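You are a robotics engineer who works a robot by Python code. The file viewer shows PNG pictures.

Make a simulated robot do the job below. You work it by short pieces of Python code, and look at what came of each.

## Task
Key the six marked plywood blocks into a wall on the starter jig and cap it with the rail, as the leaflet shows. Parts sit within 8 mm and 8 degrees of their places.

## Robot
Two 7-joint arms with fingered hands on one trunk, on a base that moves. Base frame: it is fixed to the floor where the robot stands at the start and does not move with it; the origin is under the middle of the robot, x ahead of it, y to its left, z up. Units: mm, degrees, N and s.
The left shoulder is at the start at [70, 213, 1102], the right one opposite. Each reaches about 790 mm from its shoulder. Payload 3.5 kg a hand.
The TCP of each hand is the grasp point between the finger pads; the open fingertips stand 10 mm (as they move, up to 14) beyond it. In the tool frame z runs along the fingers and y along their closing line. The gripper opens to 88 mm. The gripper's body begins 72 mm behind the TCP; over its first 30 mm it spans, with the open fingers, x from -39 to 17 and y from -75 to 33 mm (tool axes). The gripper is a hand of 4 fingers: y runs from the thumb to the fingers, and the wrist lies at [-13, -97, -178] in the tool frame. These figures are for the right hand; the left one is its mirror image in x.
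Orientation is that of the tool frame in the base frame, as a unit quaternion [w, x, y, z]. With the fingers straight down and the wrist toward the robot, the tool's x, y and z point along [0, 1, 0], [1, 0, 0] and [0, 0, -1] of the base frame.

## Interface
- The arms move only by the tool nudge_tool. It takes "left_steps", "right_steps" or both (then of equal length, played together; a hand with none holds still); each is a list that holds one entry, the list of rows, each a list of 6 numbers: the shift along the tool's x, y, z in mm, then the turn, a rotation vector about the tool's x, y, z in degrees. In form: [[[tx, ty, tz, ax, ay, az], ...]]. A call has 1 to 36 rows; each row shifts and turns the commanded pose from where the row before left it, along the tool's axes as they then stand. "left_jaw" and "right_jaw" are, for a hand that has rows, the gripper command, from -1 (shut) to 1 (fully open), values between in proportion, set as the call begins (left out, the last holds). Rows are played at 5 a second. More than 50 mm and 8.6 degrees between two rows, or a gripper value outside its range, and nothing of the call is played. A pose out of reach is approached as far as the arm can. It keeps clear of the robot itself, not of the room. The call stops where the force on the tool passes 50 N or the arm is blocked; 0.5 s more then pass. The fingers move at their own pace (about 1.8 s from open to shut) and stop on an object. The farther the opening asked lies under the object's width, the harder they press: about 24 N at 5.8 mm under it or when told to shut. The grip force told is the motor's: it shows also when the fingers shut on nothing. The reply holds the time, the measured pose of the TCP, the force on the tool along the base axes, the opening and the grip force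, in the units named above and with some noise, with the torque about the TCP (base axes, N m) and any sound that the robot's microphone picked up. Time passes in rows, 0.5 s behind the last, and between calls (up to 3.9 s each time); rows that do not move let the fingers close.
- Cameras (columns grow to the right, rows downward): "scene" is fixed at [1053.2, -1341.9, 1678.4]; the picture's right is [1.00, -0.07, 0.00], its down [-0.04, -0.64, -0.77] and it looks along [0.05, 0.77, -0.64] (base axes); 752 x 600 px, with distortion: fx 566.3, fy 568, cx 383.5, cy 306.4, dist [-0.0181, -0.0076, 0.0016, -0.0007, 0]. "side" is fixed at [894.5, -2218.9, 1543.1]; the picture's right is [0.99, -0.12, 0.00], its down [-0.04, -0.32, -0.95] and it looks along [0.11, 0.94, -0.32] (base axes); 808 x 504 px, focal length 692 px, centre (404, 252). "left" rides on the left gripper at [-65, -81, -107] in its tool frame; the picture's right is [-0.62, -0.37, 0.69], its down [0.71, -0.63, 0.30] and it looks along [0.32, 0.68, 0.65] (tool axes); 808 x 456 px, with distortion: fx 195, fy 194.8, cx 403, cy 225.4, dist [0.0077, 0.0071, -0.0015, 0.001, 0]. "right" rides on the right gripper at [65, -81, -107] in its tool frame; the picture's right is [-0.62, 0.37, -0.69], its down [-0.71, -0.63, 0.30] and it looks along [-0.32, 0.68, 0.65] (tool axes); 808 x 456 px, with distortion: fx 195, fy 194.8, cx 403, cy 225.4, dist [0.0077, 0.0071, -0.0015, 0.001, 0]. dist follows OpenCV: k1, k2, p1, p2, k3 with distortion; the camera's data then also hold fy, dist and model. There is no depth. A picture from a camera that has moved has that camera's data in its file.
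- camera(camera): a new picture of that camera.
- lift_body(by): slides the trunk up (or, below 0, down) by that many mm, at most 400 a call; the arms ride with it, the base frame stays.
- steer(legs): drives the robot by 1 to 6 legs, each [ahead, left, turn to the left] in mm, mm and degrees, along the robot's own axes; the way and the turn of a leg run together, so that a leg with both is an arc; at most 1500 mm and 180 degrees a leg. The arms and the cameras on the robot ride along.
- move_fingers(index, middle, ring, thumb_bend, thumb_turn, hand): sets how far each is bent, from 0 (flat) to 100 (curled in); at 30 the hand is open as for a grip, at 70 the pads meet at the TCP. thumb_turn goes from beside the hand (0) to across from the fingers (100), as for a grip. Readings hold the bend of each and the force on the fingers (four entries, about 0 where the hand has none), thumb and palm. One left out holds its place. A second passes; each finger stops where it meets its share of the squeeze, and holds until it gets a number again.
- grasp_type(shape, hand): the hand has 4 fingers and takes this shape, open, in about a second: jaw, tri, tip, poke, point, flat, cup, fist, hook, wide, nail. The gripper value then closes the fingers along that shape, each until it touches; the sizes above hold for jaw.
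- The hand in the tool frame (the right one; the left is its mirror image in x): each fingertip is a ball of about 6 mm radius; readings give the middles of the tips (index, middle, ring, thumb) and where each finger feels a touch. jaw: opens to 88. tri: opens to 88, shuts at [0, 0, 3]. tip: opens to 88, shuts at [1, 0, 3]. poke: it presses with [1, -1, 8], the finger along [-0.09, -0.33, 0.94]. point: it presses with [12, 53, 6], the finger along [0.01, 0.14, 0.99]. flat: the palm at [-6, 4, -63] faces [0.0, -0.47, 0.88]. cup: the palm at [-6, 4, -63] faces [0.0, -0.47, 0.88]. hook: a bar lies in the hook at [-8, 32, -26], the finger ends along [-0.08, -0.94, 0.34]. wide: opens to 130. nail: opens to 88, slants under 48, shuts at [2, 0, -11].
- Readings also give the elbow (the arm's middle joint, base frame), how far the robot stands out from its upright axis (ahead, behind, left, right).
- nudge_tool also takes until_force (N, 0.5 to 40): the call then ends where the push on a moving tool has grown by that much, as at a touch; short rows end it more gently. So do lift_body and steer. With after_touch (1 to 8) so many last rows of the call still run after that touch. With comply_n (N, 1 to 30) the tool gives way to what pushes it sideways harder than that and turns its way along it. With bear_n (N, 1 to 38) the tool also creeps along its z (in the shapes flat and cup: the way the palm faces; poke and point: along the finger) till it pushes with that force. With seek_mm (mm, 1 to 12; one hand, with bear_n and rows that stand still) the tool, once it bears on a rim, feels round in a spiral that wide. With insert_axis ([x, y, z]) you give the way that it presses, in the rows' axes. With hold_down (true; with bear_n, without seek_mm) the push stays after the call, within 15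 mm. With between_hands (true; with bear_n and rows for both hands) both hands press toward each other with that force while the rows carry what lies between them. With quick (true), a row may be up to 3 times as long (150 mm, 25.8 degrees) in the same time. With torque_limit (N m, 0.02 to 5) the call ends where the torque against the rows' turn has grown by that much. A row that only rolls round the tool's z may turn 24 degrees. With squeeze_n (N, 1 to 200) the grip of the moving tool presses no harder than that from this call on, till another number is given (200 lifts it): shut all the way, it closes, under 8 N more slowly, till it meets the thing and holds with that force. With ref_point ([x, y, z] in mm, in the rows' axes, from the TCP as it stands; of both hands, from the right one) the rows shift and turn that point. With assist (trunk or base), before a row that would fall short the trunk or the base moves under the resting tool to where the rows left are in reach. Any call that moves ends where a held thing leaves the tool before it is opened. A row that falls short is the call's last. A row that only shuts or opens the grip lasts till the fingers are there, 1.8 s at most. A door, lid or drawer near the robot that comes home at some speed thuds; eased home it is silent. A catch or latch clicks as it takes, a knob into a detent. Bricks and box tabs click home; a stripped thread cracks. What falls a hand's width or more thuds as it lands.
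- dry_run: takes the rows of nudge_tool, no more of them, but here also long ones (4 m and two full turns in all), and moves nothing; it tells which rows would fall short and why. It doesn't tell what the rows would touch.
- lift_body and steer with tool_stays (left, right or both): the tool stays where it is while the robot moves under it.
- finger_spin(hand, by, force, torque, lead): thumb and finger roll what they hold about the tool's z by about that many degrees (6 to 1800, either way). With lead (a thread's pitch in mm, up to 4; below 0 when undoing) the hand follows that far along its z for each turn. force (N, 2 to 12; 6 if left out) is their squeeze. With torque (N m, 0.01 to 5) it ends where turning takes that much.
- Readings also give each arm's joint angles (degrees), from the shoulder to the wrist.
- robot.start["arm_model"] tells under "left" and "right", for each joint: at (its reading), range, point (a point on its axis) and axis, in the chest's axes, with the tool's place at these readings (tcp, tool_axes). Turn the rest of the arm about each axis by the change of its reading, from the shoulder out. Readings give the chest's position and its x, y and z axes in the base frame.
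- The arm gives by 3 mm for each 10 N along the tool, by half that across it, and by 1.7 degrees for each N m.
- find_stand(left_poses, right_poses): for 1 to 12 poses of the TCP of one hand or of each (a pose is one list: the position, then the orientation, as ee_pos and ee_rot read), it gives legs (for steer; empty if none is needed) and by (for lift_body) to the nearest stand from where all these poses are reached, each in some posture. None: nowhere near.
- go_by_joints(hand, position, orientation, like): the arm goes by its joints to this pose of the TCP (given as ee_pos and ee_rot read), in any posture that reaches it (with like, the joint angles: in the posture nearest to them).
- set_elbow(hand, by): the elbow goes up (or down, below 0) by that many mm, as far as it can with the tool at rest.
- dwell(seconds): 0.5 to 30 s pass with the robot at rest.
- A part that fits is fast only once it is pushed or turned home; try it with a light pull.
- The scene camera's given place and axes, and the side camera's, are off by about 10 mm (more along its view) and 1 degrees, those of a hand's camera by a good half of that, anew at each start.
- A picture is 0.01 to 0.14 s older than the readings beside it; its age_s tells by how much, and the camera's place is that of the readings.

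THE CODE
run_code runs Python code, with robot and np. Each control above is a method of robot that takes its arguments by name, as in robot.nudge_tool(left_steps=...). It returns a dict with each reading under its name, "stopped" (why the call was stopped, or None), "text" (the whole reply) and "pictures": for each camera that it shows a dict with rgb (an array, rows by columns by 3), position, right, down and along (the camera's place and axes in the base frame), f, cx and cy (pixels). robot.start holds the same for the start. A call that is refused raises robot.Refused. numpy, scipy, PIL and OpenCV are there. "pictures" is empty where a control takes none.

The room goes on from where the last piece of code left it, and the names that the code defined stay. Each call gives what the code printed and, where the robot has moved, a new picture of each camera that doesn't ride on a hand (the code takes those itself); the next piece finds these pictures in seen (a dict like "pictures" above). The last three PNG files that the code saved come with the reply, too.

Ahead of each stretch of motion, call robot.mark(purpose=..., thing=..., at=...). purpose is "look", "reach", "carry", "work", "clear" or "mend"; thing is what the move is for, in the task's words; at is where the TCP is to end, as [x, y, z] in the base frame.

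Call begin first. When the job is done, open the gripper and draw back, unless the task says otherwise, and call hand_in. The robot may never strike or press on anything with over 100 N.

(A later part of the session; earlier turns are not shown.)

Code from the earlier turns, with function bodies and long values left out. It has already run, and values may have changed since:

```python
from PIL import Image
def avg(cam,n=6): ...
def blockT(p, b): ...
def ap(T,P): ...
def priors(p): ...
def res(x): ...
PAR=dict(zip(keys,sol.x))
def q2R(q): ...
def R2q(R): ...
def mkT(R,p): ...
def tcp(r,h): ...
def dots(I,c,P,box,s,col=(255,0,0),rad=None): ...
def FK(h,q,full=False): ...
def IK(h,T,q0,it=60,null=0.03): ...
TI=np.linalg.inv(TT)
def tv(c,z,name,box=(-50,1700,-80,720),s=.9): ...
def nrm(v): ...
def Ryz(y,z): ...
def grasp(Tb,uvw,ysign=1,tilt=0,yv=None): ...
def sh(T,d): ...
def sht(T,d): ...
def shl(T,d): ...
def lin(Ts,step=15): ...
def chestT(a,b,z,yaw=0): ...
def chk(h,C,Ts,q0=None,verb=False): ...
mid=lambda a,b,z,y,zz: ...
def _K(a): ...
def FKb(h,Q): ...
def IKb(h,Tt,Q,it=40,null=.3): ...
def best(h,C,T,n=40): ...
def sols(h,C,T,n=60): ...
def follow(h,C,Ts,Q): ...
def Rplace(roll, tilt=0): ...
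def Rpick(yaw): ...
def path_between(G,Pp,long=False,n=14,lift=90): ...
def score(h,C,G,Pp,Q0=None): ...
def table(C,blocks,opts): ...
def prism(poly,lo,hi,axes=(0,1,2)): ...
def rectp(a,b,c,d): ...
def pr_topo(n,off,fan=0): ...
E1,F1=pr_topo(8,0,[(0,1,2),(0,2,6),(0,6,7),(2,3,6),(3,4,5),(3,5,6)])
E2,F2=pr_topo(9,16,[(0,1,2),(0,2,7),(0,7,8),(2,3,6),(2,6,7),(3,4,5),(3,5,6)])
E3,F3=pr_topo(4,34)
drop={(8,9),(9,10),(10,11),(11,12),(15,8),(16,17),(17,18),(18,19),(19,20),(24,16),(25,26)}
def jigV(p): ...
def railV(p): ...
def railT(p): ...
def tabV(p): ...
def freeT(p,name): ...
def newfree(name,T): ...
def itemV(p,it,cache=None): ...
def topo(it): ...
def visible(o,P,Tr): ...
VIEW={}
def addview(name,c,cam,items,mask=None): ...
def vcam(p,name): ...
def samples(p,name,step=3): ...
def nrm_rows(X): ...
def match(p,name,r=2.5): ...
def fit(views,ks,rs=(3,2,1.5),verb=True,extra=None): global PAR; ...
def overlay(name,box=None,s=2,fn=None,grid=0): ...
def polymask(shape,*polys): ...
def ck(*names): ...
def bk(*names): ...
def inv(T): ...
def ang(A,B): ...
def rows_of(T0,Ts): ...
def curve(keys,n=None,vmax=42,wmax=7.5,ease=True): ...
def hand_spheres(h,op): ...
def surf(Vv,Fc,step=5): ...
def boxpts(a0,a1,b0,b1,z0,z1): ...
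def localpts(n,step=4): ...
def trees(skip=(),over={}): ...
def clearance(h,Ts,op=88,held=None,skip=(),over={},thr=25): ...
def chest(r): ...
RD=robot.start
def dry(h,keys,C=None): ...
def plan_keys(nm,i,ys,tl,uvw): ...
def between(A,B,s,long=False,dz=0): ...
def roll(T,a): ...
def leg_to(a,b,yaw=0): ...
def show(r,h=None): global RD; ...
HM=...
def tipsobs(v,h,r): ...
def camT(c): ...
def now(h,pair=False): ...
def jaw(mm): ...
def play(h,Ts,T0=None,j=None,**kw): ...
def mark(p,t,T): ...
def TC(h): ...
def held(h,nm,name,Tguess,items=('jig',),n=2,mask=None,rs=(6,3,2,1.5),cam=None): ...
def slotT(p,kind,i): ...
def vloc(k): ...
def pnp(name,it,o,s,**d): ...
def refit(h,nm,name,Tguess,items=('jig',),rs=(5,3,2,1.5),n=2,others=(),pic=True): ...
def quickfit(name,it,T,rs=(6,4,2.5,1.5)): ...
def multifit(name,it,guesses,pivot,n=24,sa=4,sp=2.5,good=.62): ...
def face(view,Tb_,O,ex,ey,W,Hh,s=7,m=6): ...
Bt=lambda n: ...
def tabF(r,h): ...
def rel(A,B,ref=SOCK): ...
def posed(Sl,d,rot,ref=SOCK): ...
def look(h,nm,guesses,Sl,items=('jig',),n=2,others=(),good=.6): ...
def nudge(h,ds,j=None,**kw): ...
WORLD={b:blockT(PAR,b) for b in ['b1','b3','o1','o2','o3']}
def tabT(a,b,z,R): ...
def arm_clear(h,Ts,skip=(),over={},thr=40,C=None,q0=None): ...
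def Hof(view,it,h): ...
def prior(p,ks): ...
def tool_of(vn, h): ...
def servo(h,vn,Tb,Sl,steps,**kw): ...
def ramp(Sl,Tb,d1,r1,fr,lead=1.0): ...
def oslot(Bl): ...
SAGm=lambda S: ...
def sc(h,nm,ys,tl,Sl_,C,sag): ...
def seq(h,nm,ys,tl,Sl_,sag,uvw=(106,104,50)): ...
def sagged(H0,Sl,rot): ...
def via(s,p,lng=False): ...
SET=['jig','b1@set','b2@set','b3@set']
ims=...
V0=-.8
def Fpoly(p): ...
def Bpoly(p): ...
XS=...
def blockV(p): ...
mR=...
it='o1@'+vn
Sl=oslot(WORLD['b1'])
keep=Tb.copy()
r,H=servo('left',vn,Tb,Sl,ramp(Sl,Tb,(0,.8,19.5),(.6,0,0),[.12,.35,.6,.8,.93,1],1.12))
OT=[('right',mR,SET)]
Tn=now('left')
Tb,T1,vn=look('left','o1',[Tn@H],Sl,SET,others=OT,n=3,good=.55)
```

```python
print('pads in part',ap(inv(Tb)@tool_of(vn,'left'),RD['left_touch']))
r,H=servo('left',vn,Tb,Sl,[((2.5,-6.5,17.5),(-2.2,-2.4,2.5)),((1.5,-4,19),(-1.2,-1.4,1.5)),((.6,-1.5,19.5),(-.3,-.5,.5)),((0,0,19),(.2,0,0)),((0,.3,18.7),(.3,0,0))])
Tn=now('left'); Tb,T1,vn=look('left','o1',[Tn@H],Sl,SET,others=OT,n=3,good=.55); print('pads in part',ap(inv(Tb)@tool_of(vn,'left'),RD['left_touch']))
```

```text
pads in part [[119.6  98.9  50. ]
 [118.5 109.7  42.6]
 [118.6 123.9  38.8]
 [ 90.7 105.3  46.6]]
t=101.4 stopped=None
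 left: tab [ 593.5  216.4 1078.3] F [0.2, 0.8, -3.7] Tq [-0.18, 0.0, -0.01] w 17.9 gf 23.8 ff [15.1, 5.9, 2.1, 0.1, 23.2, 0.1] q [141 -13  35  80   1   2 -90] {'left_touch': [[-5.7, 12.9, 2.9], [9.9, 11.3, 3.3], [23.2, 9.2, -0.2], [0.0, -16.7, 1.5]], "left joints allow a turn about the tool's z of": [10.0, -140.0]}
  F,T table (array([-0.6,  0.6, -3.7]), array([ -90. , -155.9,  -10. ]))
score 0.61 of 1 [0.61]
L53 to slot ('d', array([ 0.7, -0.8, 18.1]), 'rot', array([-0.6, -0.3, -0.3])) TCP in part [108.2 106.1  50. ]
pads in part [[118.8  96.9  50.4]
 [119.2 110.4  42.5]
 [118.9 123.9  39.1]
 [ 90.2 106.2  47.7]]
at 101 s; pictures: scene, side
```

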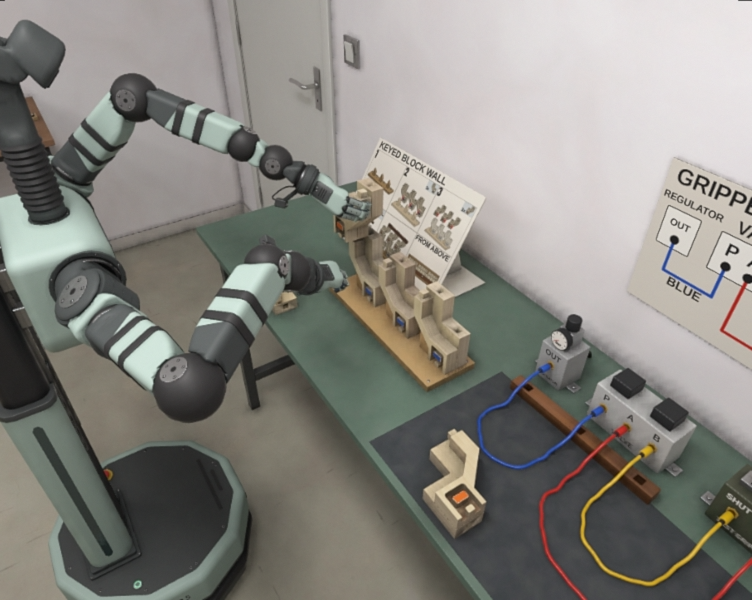

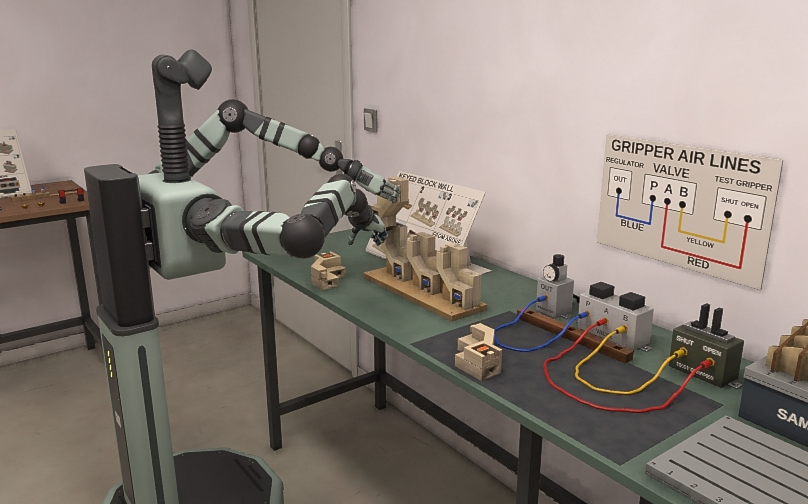

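```python
r,H=servo('left',vn,Tb,Sl,[((.1,-.3,17),(-.2,0,0)),((0,-.1,15.5),(0,0,0)),((0,-.1,14),(0,0,0)),((0,-.1,12),(0,0,0)),((0,-.1,10.5),(0,0,0))])
Tn=now('left'); Tb,T1,vn=look('left','o1',[Tn@H,Tb],Sl,SET,others=OT,n=3,good=.55)
```

```text
t=102.8 stopped=None
 left: tab [ 594.4  215.9 1070.1] F [0.6, -0.7, -3.8] Tq [-0.19, 0.05, 0.02] w 17.9 gf 23.9 ff [14.8, 7.0, 2.9, 0.0, 24.4, 0.2] q [141 -14  35  81   2   4 -90] {'left_touch': [[-4.4, 13.8, 2.6], [9.1, 12.1, 2.9], [22.6, 10.5, -0.1], [2.2, -15.4, 2.2]], "left joints allow a turn about the tool's z of": [0.0, -140.0]}
  F,T table (array([ 0.9,  0.2, -3.8]), array([-138.3, -139.5,   20. ]))
score 0.66 of 2 [0.66, 0.59]
L54 to slot ('d', array([-3.6, -0.9, 14.5]), 'rot', array([-0.6,  2.5, -0.4])) TCP in part [107.8 104.5  50.4]
at 103 s; pictures: scene, side
```

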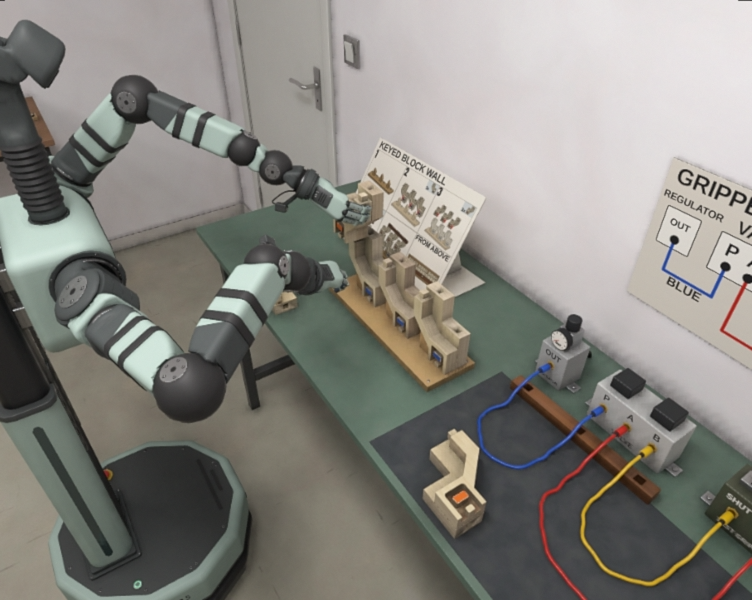

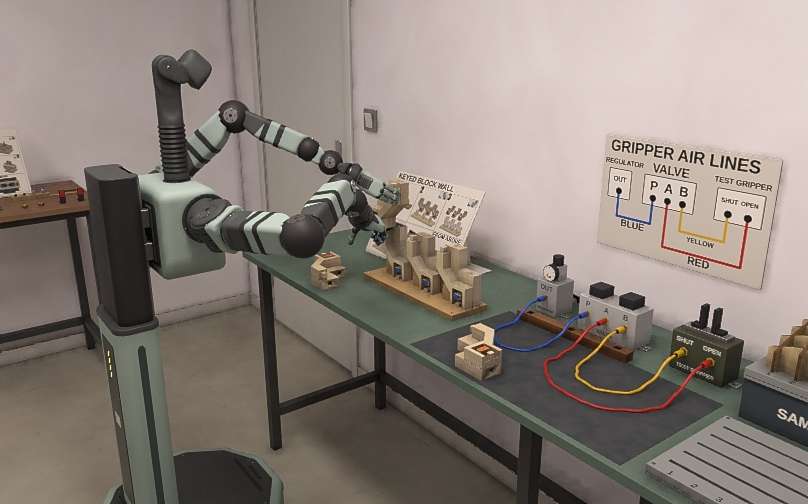

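```python
steps=[((-3.3,-1.3,14.7),(.6,.7,-.2)),((-3,-1.7,14.6),(1.8,-1.2,0)),((-2.6,-2,14.3),(3,-3,0)),((-1.5,-1,13.7),(3,-3,0)),((-.3,.2,13),(3,-3,0)),((.9,1.3,12.3),(3,-3,0)),((1.8,2.2,11.5),(3,-3,0))]
T0=tool_of(vn,'left'); H=inv(T0)@Tb; print(dry('left',[posed(Sl,d,ro)@inv(H) for d,ro in steps]+[Sl@inv(H)])['text'][:200])
mark('work','orange-marked block keyed onto the left blue block',Sl@inv(H))
r,H=servo('left',vn,Tb,Sl,steps)
Tn=now('left'); Tb,T1,vn=look('left','o1',[Tn@H,Tb],Sl,SET,others=OT,n=3,good=.55)
```

```text
every row is in reach
left fingertips at the last pose, as now bent (base frame): [[1090.0, -291.0, 1053.0], [1096.0, -288.0, 1064.0], [1099.0, -286.0, 1078.0], [1076.0, -260.0, 1061.0]]
t=104.5 stopped=None
 left: tab [ 590.   212.1 1073.4] F [-0.4, -1.8, -1.2] Tq [-0.09, 0.04, 0.03] w 17.7 gf 24.1 ff [14.3, 6.9, 3.0, 0.1, 23.9, 0.0] q [141 -12  35  87   0  14 -90] {'left_touch': [[-4.3, 12.9, 3.1], [9.6, 12.2, 2.3], [23.2, 10.6, 0.3], [2.5, -14.9, 1.6]], "left joints allow a turn about the tool's z of": [10.0, -150.0]}
  F,T table (array([ 1.4, -1.2, -1.2]), array([-79.6, -57.9,  30. ]))
score 0.65 of 2 [0.65, 0.62]
L55 to slot ('d', array([-2.9, -1.9, 14.3]), 'rot', array([ 1.1, -0.4,  0.3])) TCP in part [108.3 104.8  49.7]
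at 105 s; pictures: scene, side
```

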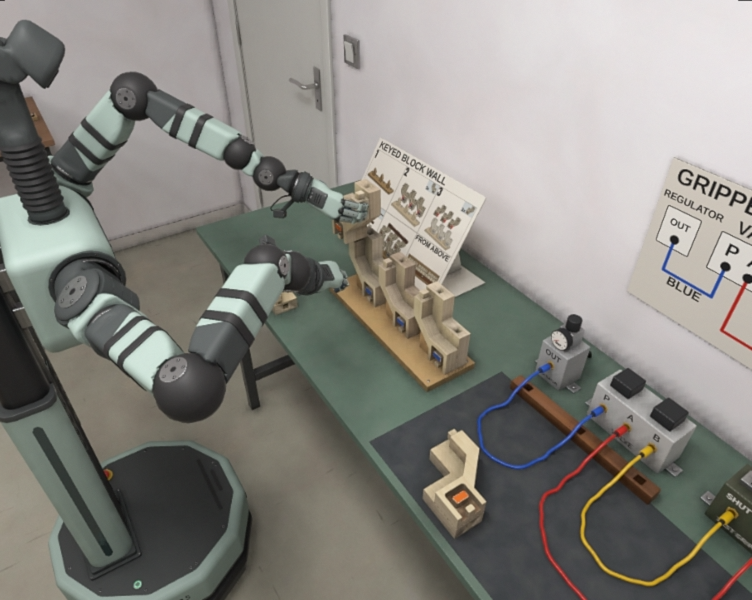

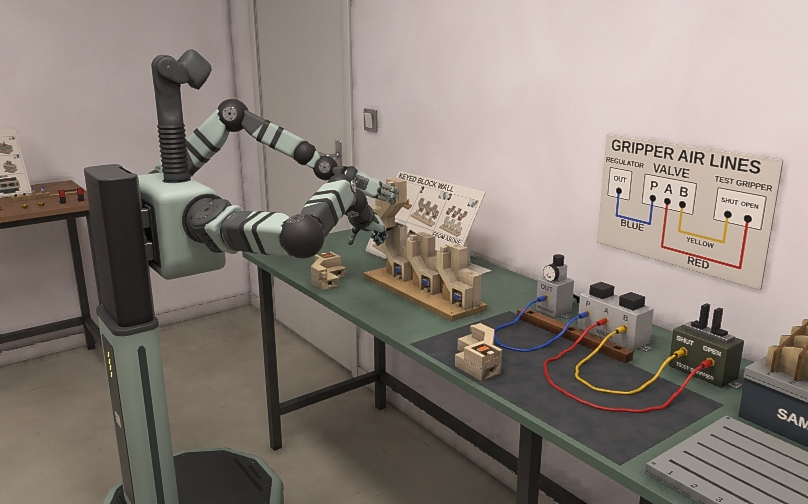

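```python
H53=inv(tool_of('L53','left'))@freeT(PAR,'o1@L53'); T0=tool_of(vn,'left')
tg=posed(Sl,(1.8,-1.5,18.5),(4,3.5,0))@inv(H53); print(rel(T0,tg,(0,0,0)))
Ts=[sh(between(T0,tg,s),(0,0,dz)) for s,dz in [(.1,3),(.35,4),(.65,3),(.9,1),(1,0)]]; print(dry('left',Ts)['text'][:60])
mark('mend','orange-marked block, lifted off the pin to key it again',tg)
r=show(robot.nudge_tool(left_steps=[rows_of(T0,Ts)]),'left'); print(tabF(r,'left'))
Tn=now('left'); Tb,T1,vn=look('left','o1',[Tn@H53,Tn@inv(T0)@Tb],Sl,SET,others=OT,n=3,good=.55)
```

```text
('d', array([11.7, -5.1, -2. ]), 'rot', array([ 0.3,  8.7, -0.3]))
every row is in reach
left fingertips at the last pose, as n
t=106.0 stopped=None
 left: tab [ 601.9  206.4 1068.5] F [-0.3, -0.7, -3.6] Tq [-0.21, -0.03, 0.0] w 17.5 gf 23.6 ff [15.7, 5.5, 1.6, 0.1, 22.3, 0.0] q [140 -14  40  83   8   8 -96] {'left_touch': [[-3.5, 13.2, 2.6], [10.6, 11.3, 3.3], [24.0, 9.1, 0.3], [0.2, -16.5, 2.5]], "left joints allow a turn about the tool's z of": [0.0, -140.0]}
(array([ 0.5, -0.6, -3.6]), array([ -79. , -196.9,    0. ]))
score 0.62 of 3 [0.62, 0.62, 0.16]
L56 to slot ('d', array([ 2.8, -8.3, 14.2]), 'rot', array([0.8, 2.5, 0.9])) TCP in part [109.6 106.1  50.3]
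at 106 s; pictures: scene, side
```

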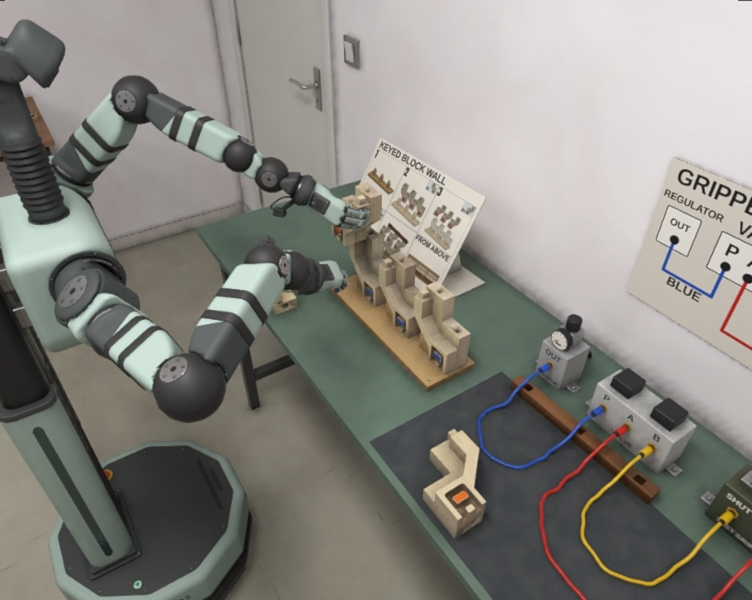

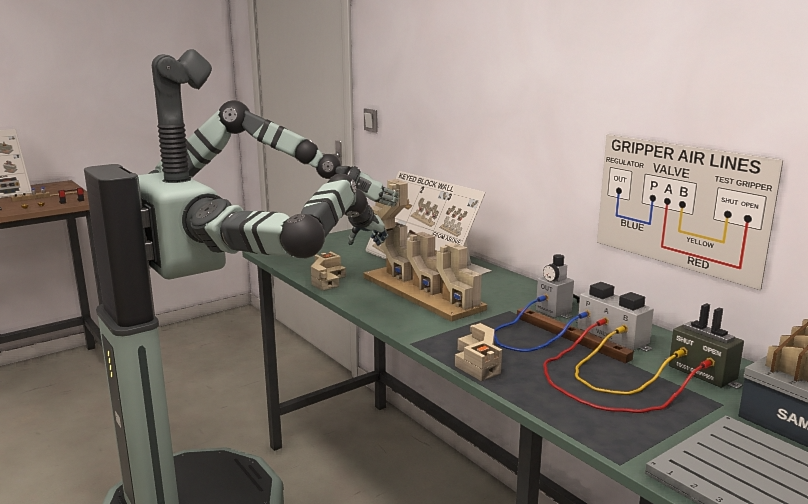

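```python
r,H=servo('left',vn,Tb,Sl,[((2.8,-8,16.5),(.4,2.5,.8)),((2.6,-6,19),(-.7,2.5,.6)),((2.4,-2.5,20),(-1.8,2.5,.3)),((2.1,.6,20),(-2.6,2.5,.1)),((2,2,19.3),(-3,2.5,0))])
Tn=now('left'); Tb,T1,vn=look('left','o1',[Tn@H],Sl,SET,others=OT,n=3,good=.55); print('pads in part',ap(inv(Tb)@tool_of(vn,'left'),RD['left_touch']))
```

```text
t=107.3 stopped=None
 left: tab [ 601.1  225.3 1077.1] F [0.6, -0.5, -3.6] Tq [-0.17, 0.01, 0.02] w 17.8 gf 24.0 ff [15.8, 5.8, 1.8, 0.1, 23.2, 0.0] q [138 -13  39  76   7  -1 -96] {'left_touch': [[-3.9, 13.0, 2.1], [10.8, 10.5, 3.8], [22.3, 9.0, 0.3], [-0.5, -15.7, 1.8]], "left joints allow a turn about the tool's z of": [10.0, -140.0]}
  F,T table (array([ 0.7,  0.3, -3.6]), array([ -93.7, -142.2,   20. ]))
score 0.64 of 1 [0.64]
L57 to slot ('d', array([ 2.6,  0.8, 18.5]), 'rot', array([-4. ,  2. ,  0.2])) TCP in part [108.9 105.9  50. ]
pads in part [[119.1  98.3  50.1]
 [118.8 111.3  42.5]
 [119.1 123.3  41. ]
 [ 91.2 105.7  47.7]]
at 107 s; pictures: scene, side
```

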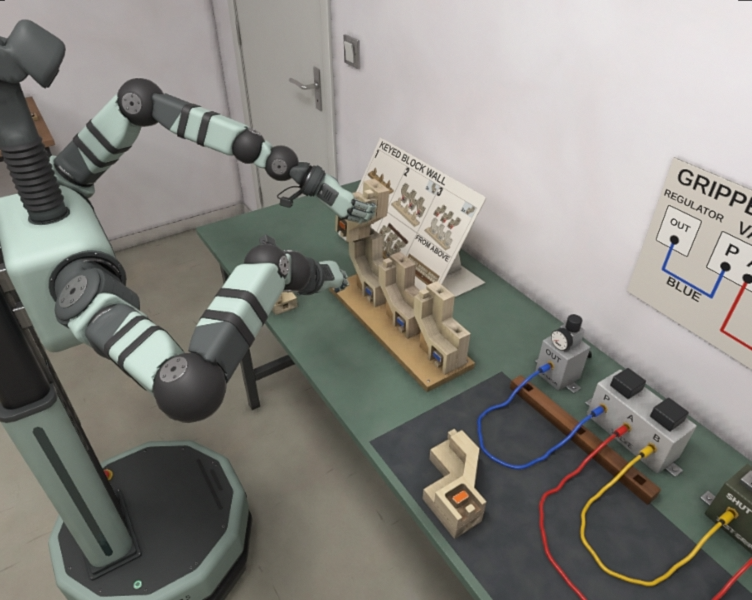

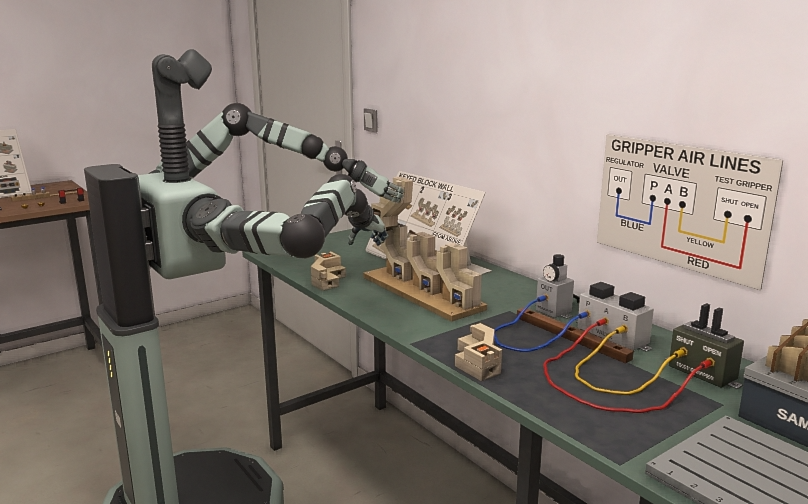

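```python
mark('work','orange-marked block keyed onto the left blue block',Sl@inv(H))
ro=(-4,2.2,0)
r,H=servo('left',vn,Tb,Sl,[((2.6,1.4,17),ro),((2.5,1.4,15.5),ro),((2.2,.4,14.3),ro),((1.8,-.8,13.3),ro),((1.2,-1.8,12.3),ro),((.5,-2.5,11.3),ro),((0,-2.8,10.5),ro)])
Tn=now('left'); Tb,T1,vn=look('left','o1',[Tn@H,Tb],Sl,SET,others=OT,n=3,good=.55)
```

```text
t=108.9 stopped=None
 left: tab [ 599.7  218.4 1070.3] F [0.1, -1.2, -1.2] Tq [-0.09, -0.06, -0.01] w 17.8 gf 23.9 ff [15.0, 7.0, 2.5, 0.1, 23.6, 0.0] q [138 -13  39  78   7   0 -96] {'left_touch': [[-3.3, 12.3, 3.1], [9.8, 11.1, 2.9], [22.9, 8.8, -0.1], [0.7, -15.8, 2.5]], "left joints allow a turn about the tool's z of": [10.0, -140.0]}
  F,T table (array([ 1.1, -0.5, -1.2]), array([   7. , -107.9,  -10. ]))
score 0.62 of 5 [0.62, 0.54, 0.31, 0.3, 0.25]
L58 to slot ('d', array([-1.6,  5. , 16.2]), 'rot', array([ 0.2,  3.8, -0.9])) TCP in part [109.1 105.3  49.3]
at 109 s; pictures: scene, side
```

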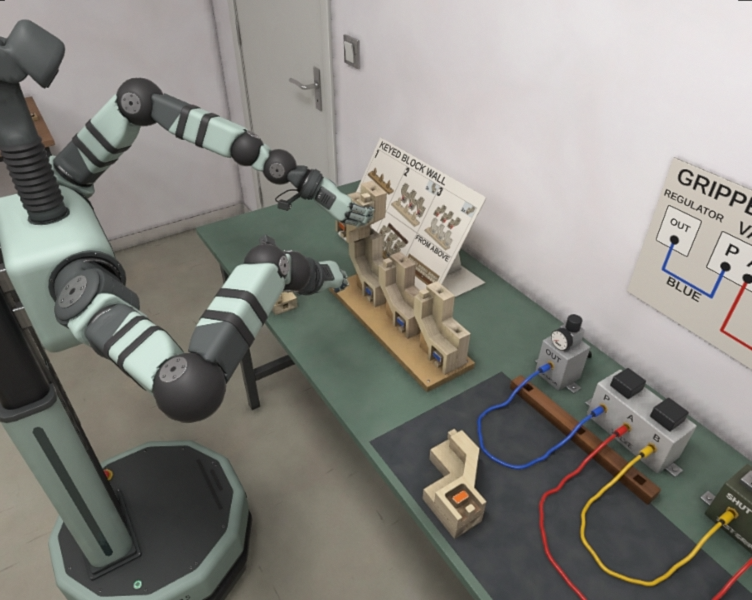

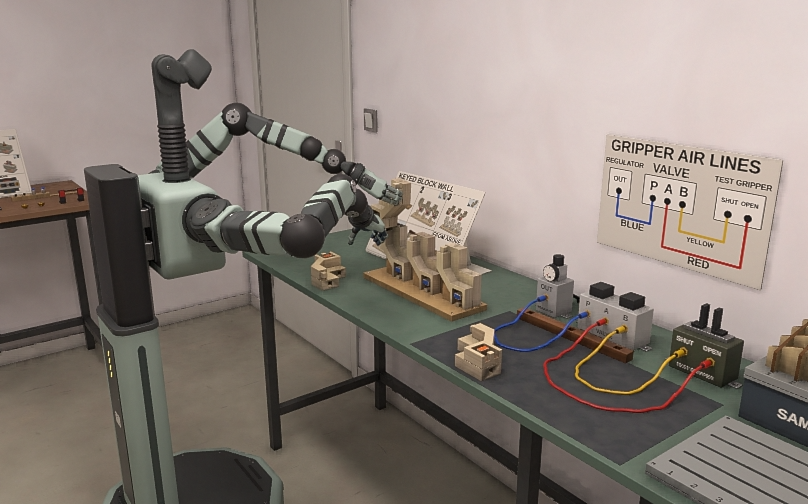

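```python
H57=inv(tool_of('L57','left'))@freeT(PAR,'o1@L57'); T0=tool_of(vn,'left')
tg=posed(Sl,(1,0,18.5),(-1,1.5,0))@inv(H57); print(rel(T0,tg,(0,0,0)))
Ts=[sh(between(T0,tg,s),(0,0,dz)) for s,dz in [(.15,1.5),(.4,2),(.7,1.5),(.9,.5),(1,0)]]
mark('mend','orange-marked block, lifted clear to key it again',tg)
r=show(robot.nudge_tool(left_steps=[rows_of(T0,Ts)]),'left'); print(tabF(r,'left'))
Tn=now('left'); Tb,T1,vn=look('left','o1',[Tn@H57,Tn@inv(T0)@Tb],Sl,SET,others=OT+[('scene',polymask((600,752),[(300,160),(362,195),(366,215),(345,222),(300,200)]),SET)],n=4,good=.55)
it='o1@'+vn; keep=Tb.copy()
for vs in ([vn],[vn+'ri'],[vn+'ri',vn+'sc']):
    newfree(it,keep); fit(vs,ck(it+'.',*[v+':' for v in vs if v[-2:]!='sc']),rs=(2,1.5),verb=False); print(vs,rel(Sl,freeT(PAR,it)))
newfree(it,keep); overlay(vn+'sc',(310,160,420,290),8,'a.png')
```

```text
('d', array([-0.9, -1.5,  6.5]), 'rot', array([ 3. , -0.9, -0.1]))
t=110.0 stopped=None
 left: tab [ 596.9  218.  1074.2] F [0.4, 0.6, -3.6] Tq [-0.19, 0.0, 0.05] w 17.8 gf 24.4 ff [15.7, 6.6, 1.8, 0.1, 23.9, 0.1] q [139 -13  39  80   6   4 -97] {'left_touch': [[-4.2, 13.0, 2.9], [10.0, 10.8, 3.3], [22.9, 8.9, -0.3], [0.6, -15.8, 1.8]], "left joints allow a turn about the tool's z of": [10.0, -140.0]}
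(array([-0.3,  0.6, -3.6]), array([ -95. , -164.5,   50. ]))
score 0.62 of 2 [0.62, 0.57]
L59 to slot ('d', array([-0.8,  0.7, 18.3]), 'rot', array([-1.1,  2.4, -0.2])) TCP in part [109.  105.1  50.8]
['L59'] ('d', array([-0.9,  0.6, 18.5]), 'rot', array([-1.1,  2.4, -0.2]))
['L59ri'] ('d', array([-1.7,  2. , 17.7]), 'rot', array([-0.9,  2.6, -0.4]))
['L59ri', 'L59sc'] ('d', array([-1.4,  1.2, 18. ]), 'rot', array([-1.1,  2.5, -0.4]))
at 110 s; pictures: scene, side, a.png
```

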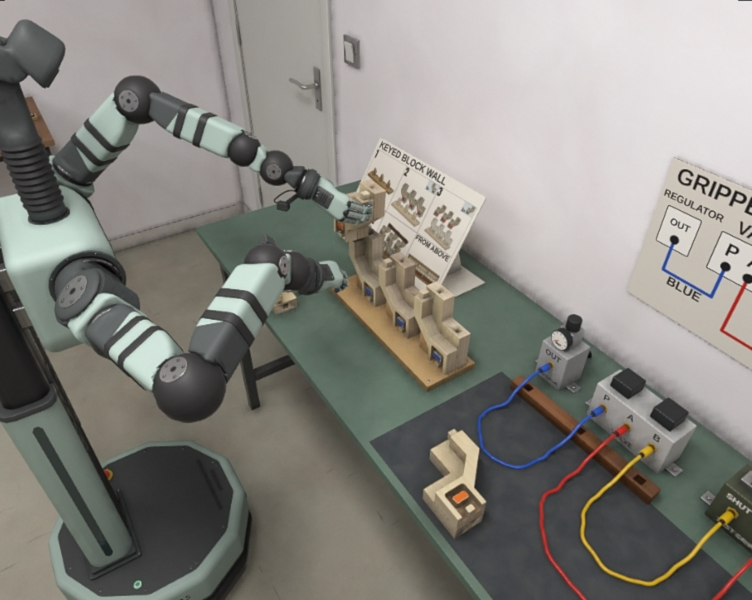

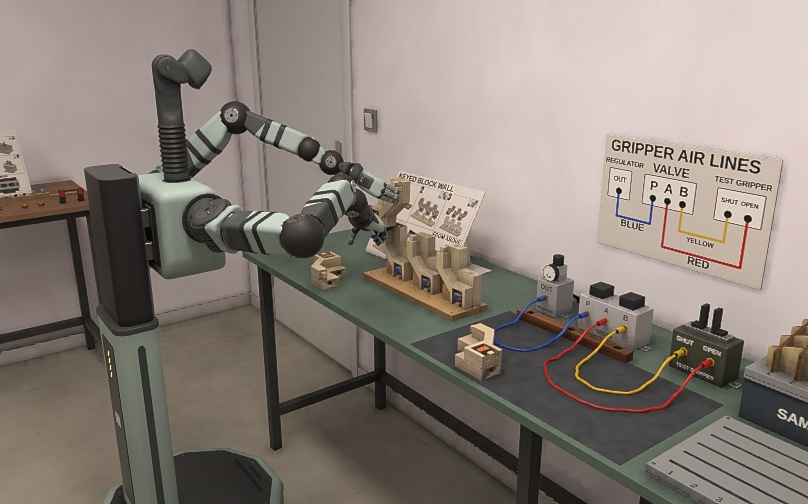

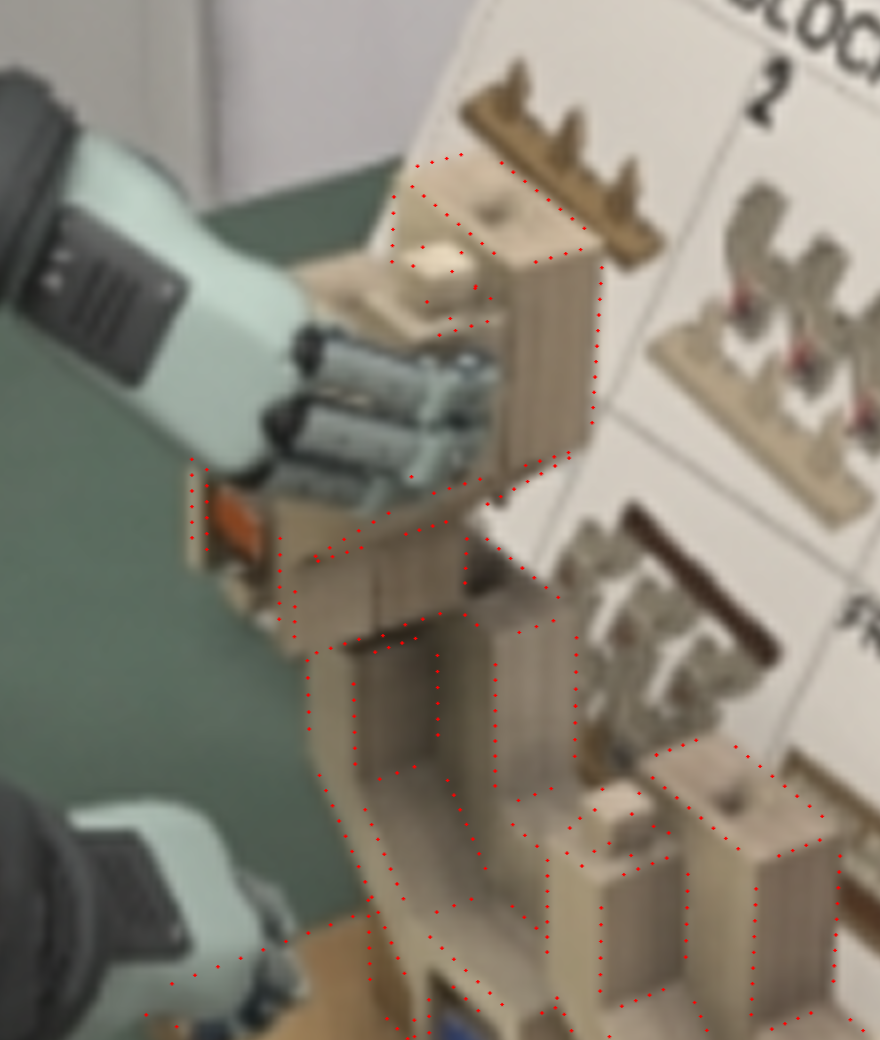

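```python
ro=(-1.1,2.2,-.2)
mark('work','orange-marked block keyed onto the left blue block',Sl@inv(H))
r,H=servo('left',vn,Tb,Sl,[((0,.2,17.8),ro),((.7,-.2,17),ro),((1,-.3,16.1),ro),((1,-.3,15.4),ro)])
OS_=OT+[('scene',polymask((600,752),[(300,160),(348,195),(372,205),(372,222),(345,224),(300,200)]),SET)]
Tn=now('left'); Tb,T1,vn=look('left','o1',[Tn@H,Tb],Sl,SET,others=OS_,n=4,good=.55)
```

```text
t=111.2 stopped=None
 left: tab [ 596.9  216.5 1070.5] F [-1.1, 0.2, -2.9] Tq [-0.25, 0.02, 0.01] w 17.8 gf 23.8 ff [15.7, 6.4, 1.8, 0.1, 23.8, 0.1] q [139 -13  39  81   6   5 -96] {'left_touch': [[-3.5, 13.2, 3.2], [9.6, 11.2, 2.8], [22.6, 8.9, -0.1], [1.5, -16.2, 1.2]], "left joints allow a turn about the tool's z of": [10.0, -140.0]}
  F,T table (array([-0.7, -0.9, -2.9]), array([-142.3, -206.5,   10. ]))
score 0.61 of 3 [0.61, 0.61, 0.29]
L60 to slot ('d', array([-0.2, -1.8, 15.6]), 'rot', array([-1.6,  2.5, -0.1])) TCP in part [108.8 105.   51.5]
at 111 s; pictures: scene, side
```

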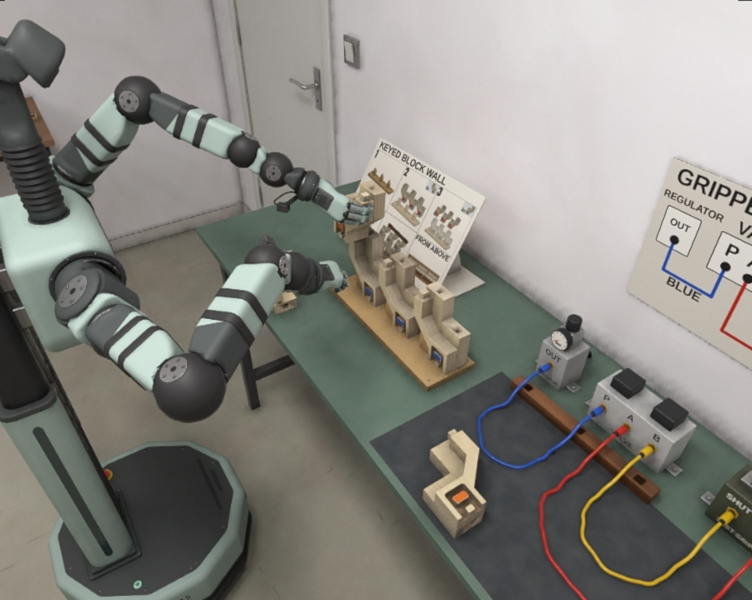

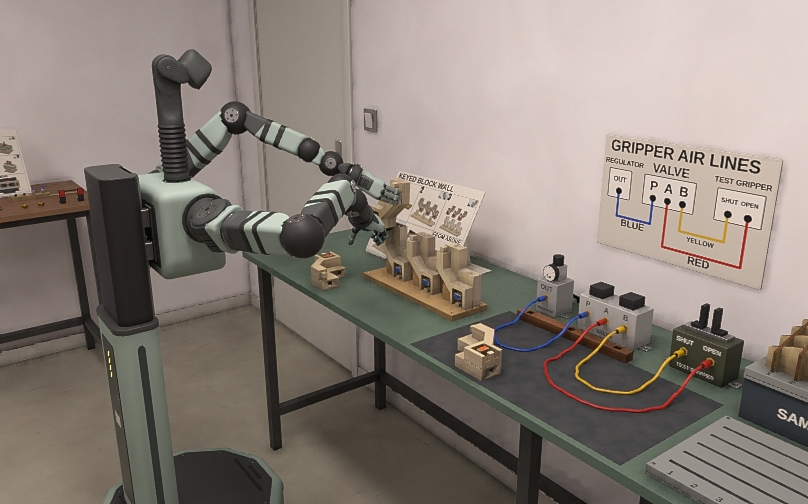

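```python
ro=(-1.6,2.5,-.1)
r,H=servo('left',vn,Tb,Sl,[((.3,-1.2,15.2),ro),((.8,-.3,14.9),ro),((1.2,.4,14.7),ro)])
Tn=now('left'); Tb,T1,vn=look('left','o1',[Tn@H,Tb],Sl,SET,others=OS_,n=4,good=.55)
```

```text
t=112.1 stopped=None
 left: tab [ 600.3  218.6 1070.7] F [0.6, 0.0, -2.9] Tq [-0.18, -0.01, 0.03] w 18.0 gf 23.7 ff [14.8, 7.4, 2.2, 0.1, 24.2, 0.0] q [138 -13  39  80   6   4 -97] {'left_touch': [[-3.9, 12.9, 3.1], [8.5, 10.9, 2.3], [24.1, 9.6, 0.4], [1.2, -16.3, 1.7]], "left joints allow a turn about the tool's z of": [10.0, -140.0]}
  F,T table (array([ 0.3,  0.5, -2.9]), array([ -81.3, -160.9,   30. ]))
score 0.6 of 4 [0.6, 0.6, 0.38, 0.17]
L61 to slot ('d', array([ 1. , -0.6, 15.6]), 'rot', array([-2.3,  3.1, -0.3])) TCP in part [108.2 106.4  49.9]
at 112 s; pictures: scene, side
```

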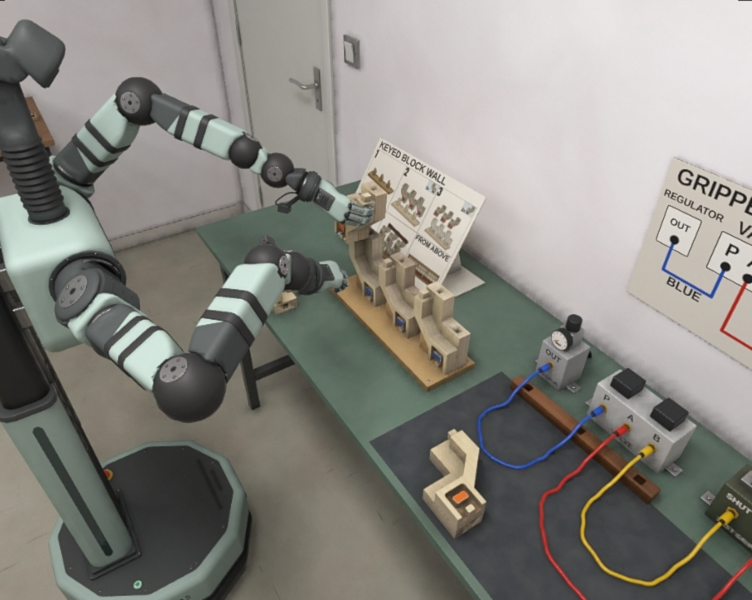

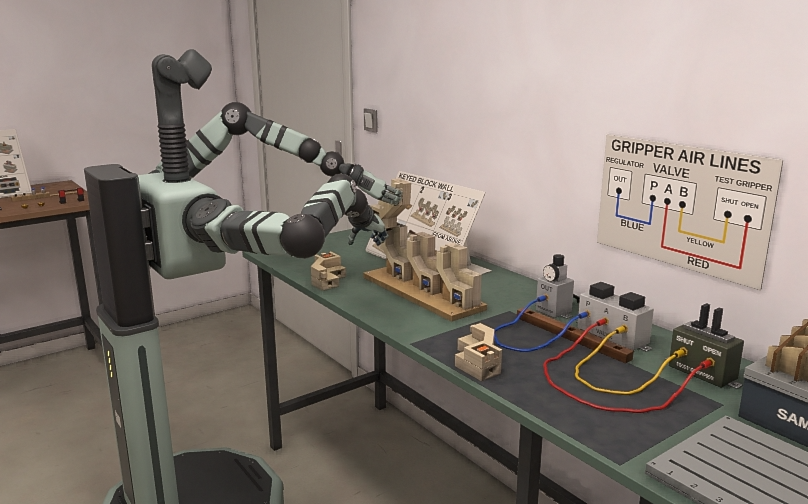

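```python
r,H=servo('left',vn,Tb,Sl,[((1,-.2,14.7),(-2.2,2.9,-.2)),((.8,.1,13.7),(-2.1,2.6,-.1)),((.5,.3,12.6),(-1.9,2.2,0)),((.3,.4,11.5),(-1.7,1.8,0))])
Tn=now('left'); Tb,T1,vn=look('left','o1',[Tn@H,Tb],Sl,SET,others=OS_,n=4,good=.55)
```

```text
t=113.4 stopped=None
 left: tab [ 598.2  220.8 1069.7] F [0.0, -0.7, -3.2] Tq [-0.19, 0.0, 0.02] w 18.0 gf 24.0 ff [15.0, 7.2, 2.0, 0.0, 24.3, 0.0] q [138 -12  38  81   5   7 -97] {'left_touch': [[-3.6, 12.4, 2.7], [8.5, 11.4, 3.0], [23.2, 8.7, 0.3], [0.9, -16.5, 1.7]], "left joints allow a turn about the tool's z of": [10.0, -140.0]}
  F,T table (array([ 0.6, -0.4, -3.2]), array([ -95. , -164.5,   20. ]))
score 0.65 of 2 [0.65, 0.65]
L62 to slot ('d', array([ 0.1, -1.2, 10.7]), 'rot', array([-3. ,  1.7, -0.1])) TCP in part [109.  105.8  49.9]
at 113 s; pictures: scene, side
```

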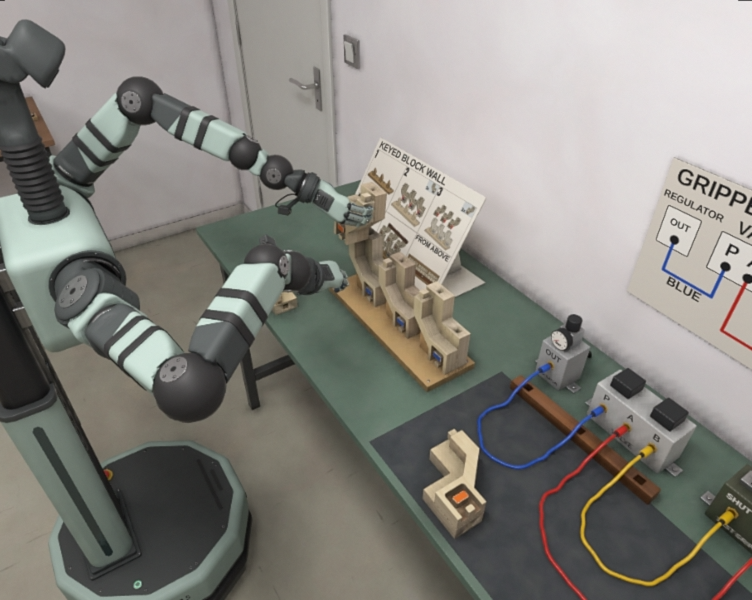

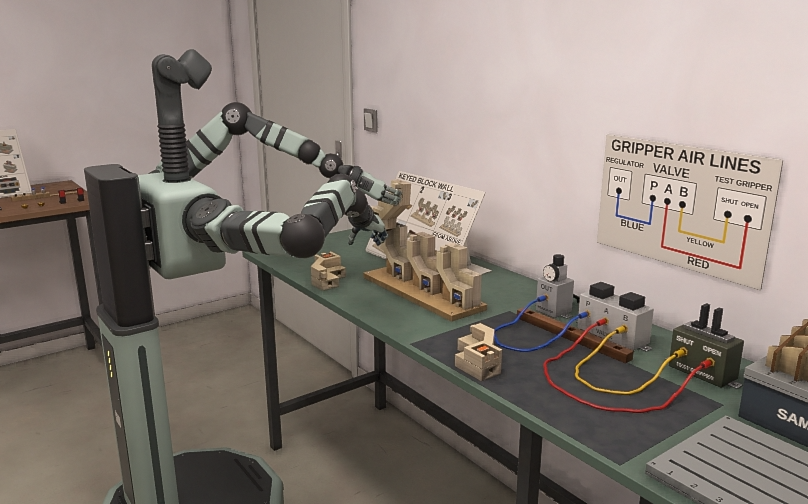

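```python
r,H=servo('left',vn,Tb,Sl,[((0,-1,9.5),(-2,1.1,0)),((0,-.9,8),(-1,.5,0)),((0,-.9,5.5),(-.2,0,0)),((0,-.9,3),(0,-.2,0)),((0,-.9,.5),(0,-.3,0)),((-.5,-.9,-2),(0,-.3,0))])
Tn=now('left'); Tb,T1,vn=look('left','o1',[Tn@H,Sl],Sl,SET,others=OS_,n=3,good=.55)
```

```text
t=114.9 stopped=None
 left: tab [ 594.4  215.  1058.3] F [-0.8, -0.9, -2.6] Tq [-0.16, 0.02, 0.0] w 17.6 gf 24.1 ff [15.3, 6.5, 2.1, 0.1, 23.1, 0.1] q [138 -12  38  86   3  16 -98] {'left_touch': [[-3.4, 13.2, 3.0], [10.4, 10.5, 3.7], [23.1, 9.2, 1.0], [1.0, -16.2, 1.8]], "left joints allow a turn about the tool's z of": [10.0, -140.0]}
  F,T table (array([ 0.4, -1.1, -2.6]), array([ -97.3, -128.6,    0. ]))
score 0.65 of 2 [0.65, 0.65]
L63 to slot ('d', array([-0.4, -1.2,  0.3]), 'rot', array([ 0.2, -0.2,  0.2])) TCP in part [108.9 104.4  50.8]
at 115 s; pictures: scene, side
```

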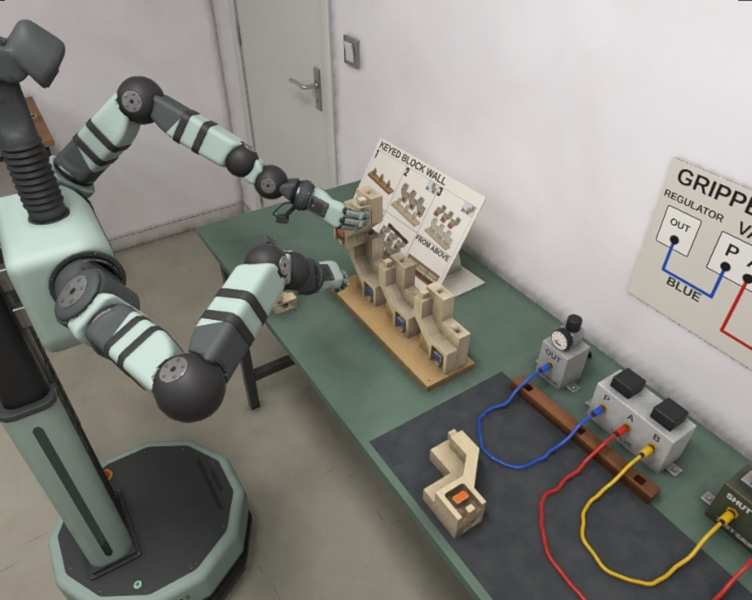

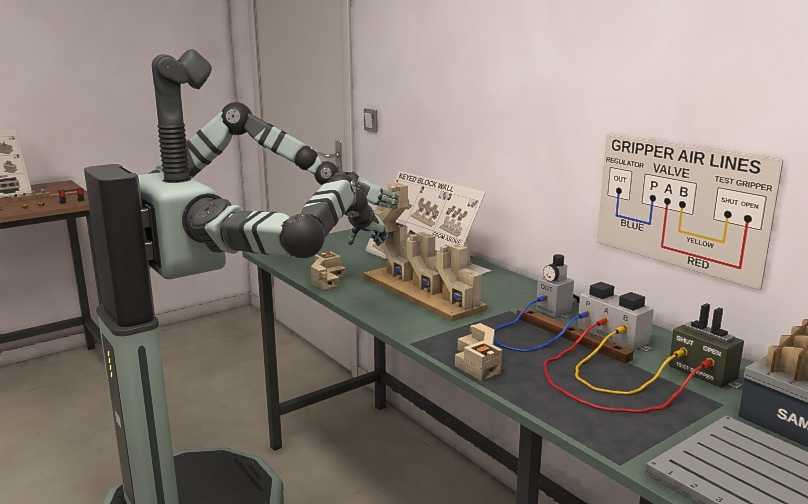

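```python
import inspect
cs={k:avg(k,2) for k in ['scene','side','left','right']}
Image.fromarray(cs['scene']['rgb'].astype(np.uint8)).resize((1504,1200)).save('a.png')
Image.fromarray(np.vstack([cs['left']['rgb'],cs['right']['rgb']]).astype(np.uint8)).resize((1212,1368)).save('b.png')
Image.fromarray(cs['side']['rgb'].astype(np.uint8)).resize((1616,1008)).save('c.png')
print(rel(Sl,Tb)); print(ap(TI,now('left')[:3,3]), TI[:3,:3]@now('left')[:3,:3])
print({k:(ap(TI,v[:3,3])) for k,v in WORLD.items()})
```

```text
('d', array([-0.4, -1.2,  0.3]), 'rot', array([ 0.2, -0.2,  0.2]))
[ 595.1  215.  1060. ] [[ 0.1  1.  -0. ]
 [ 0.4 -0.   0.9]
 [ 0.9 -0.1 -0.4]]
{'b1': array([622.8, 295.5, 819.1]), 'b3': array([893.2, 297.3, 819.9]), 'o1': array([274.8,  48.3, 802. ]), 'o2': array([351.8, 150.1, 802. ]), 'o3': array([1185.2,   31.9,  802.7]), 'rail': array([984.5, 343.1, 802.2]), 'b2': array([758.1, 296. , 819.8])}
at 115 s; pictures: a.png, b.png, c.png
```

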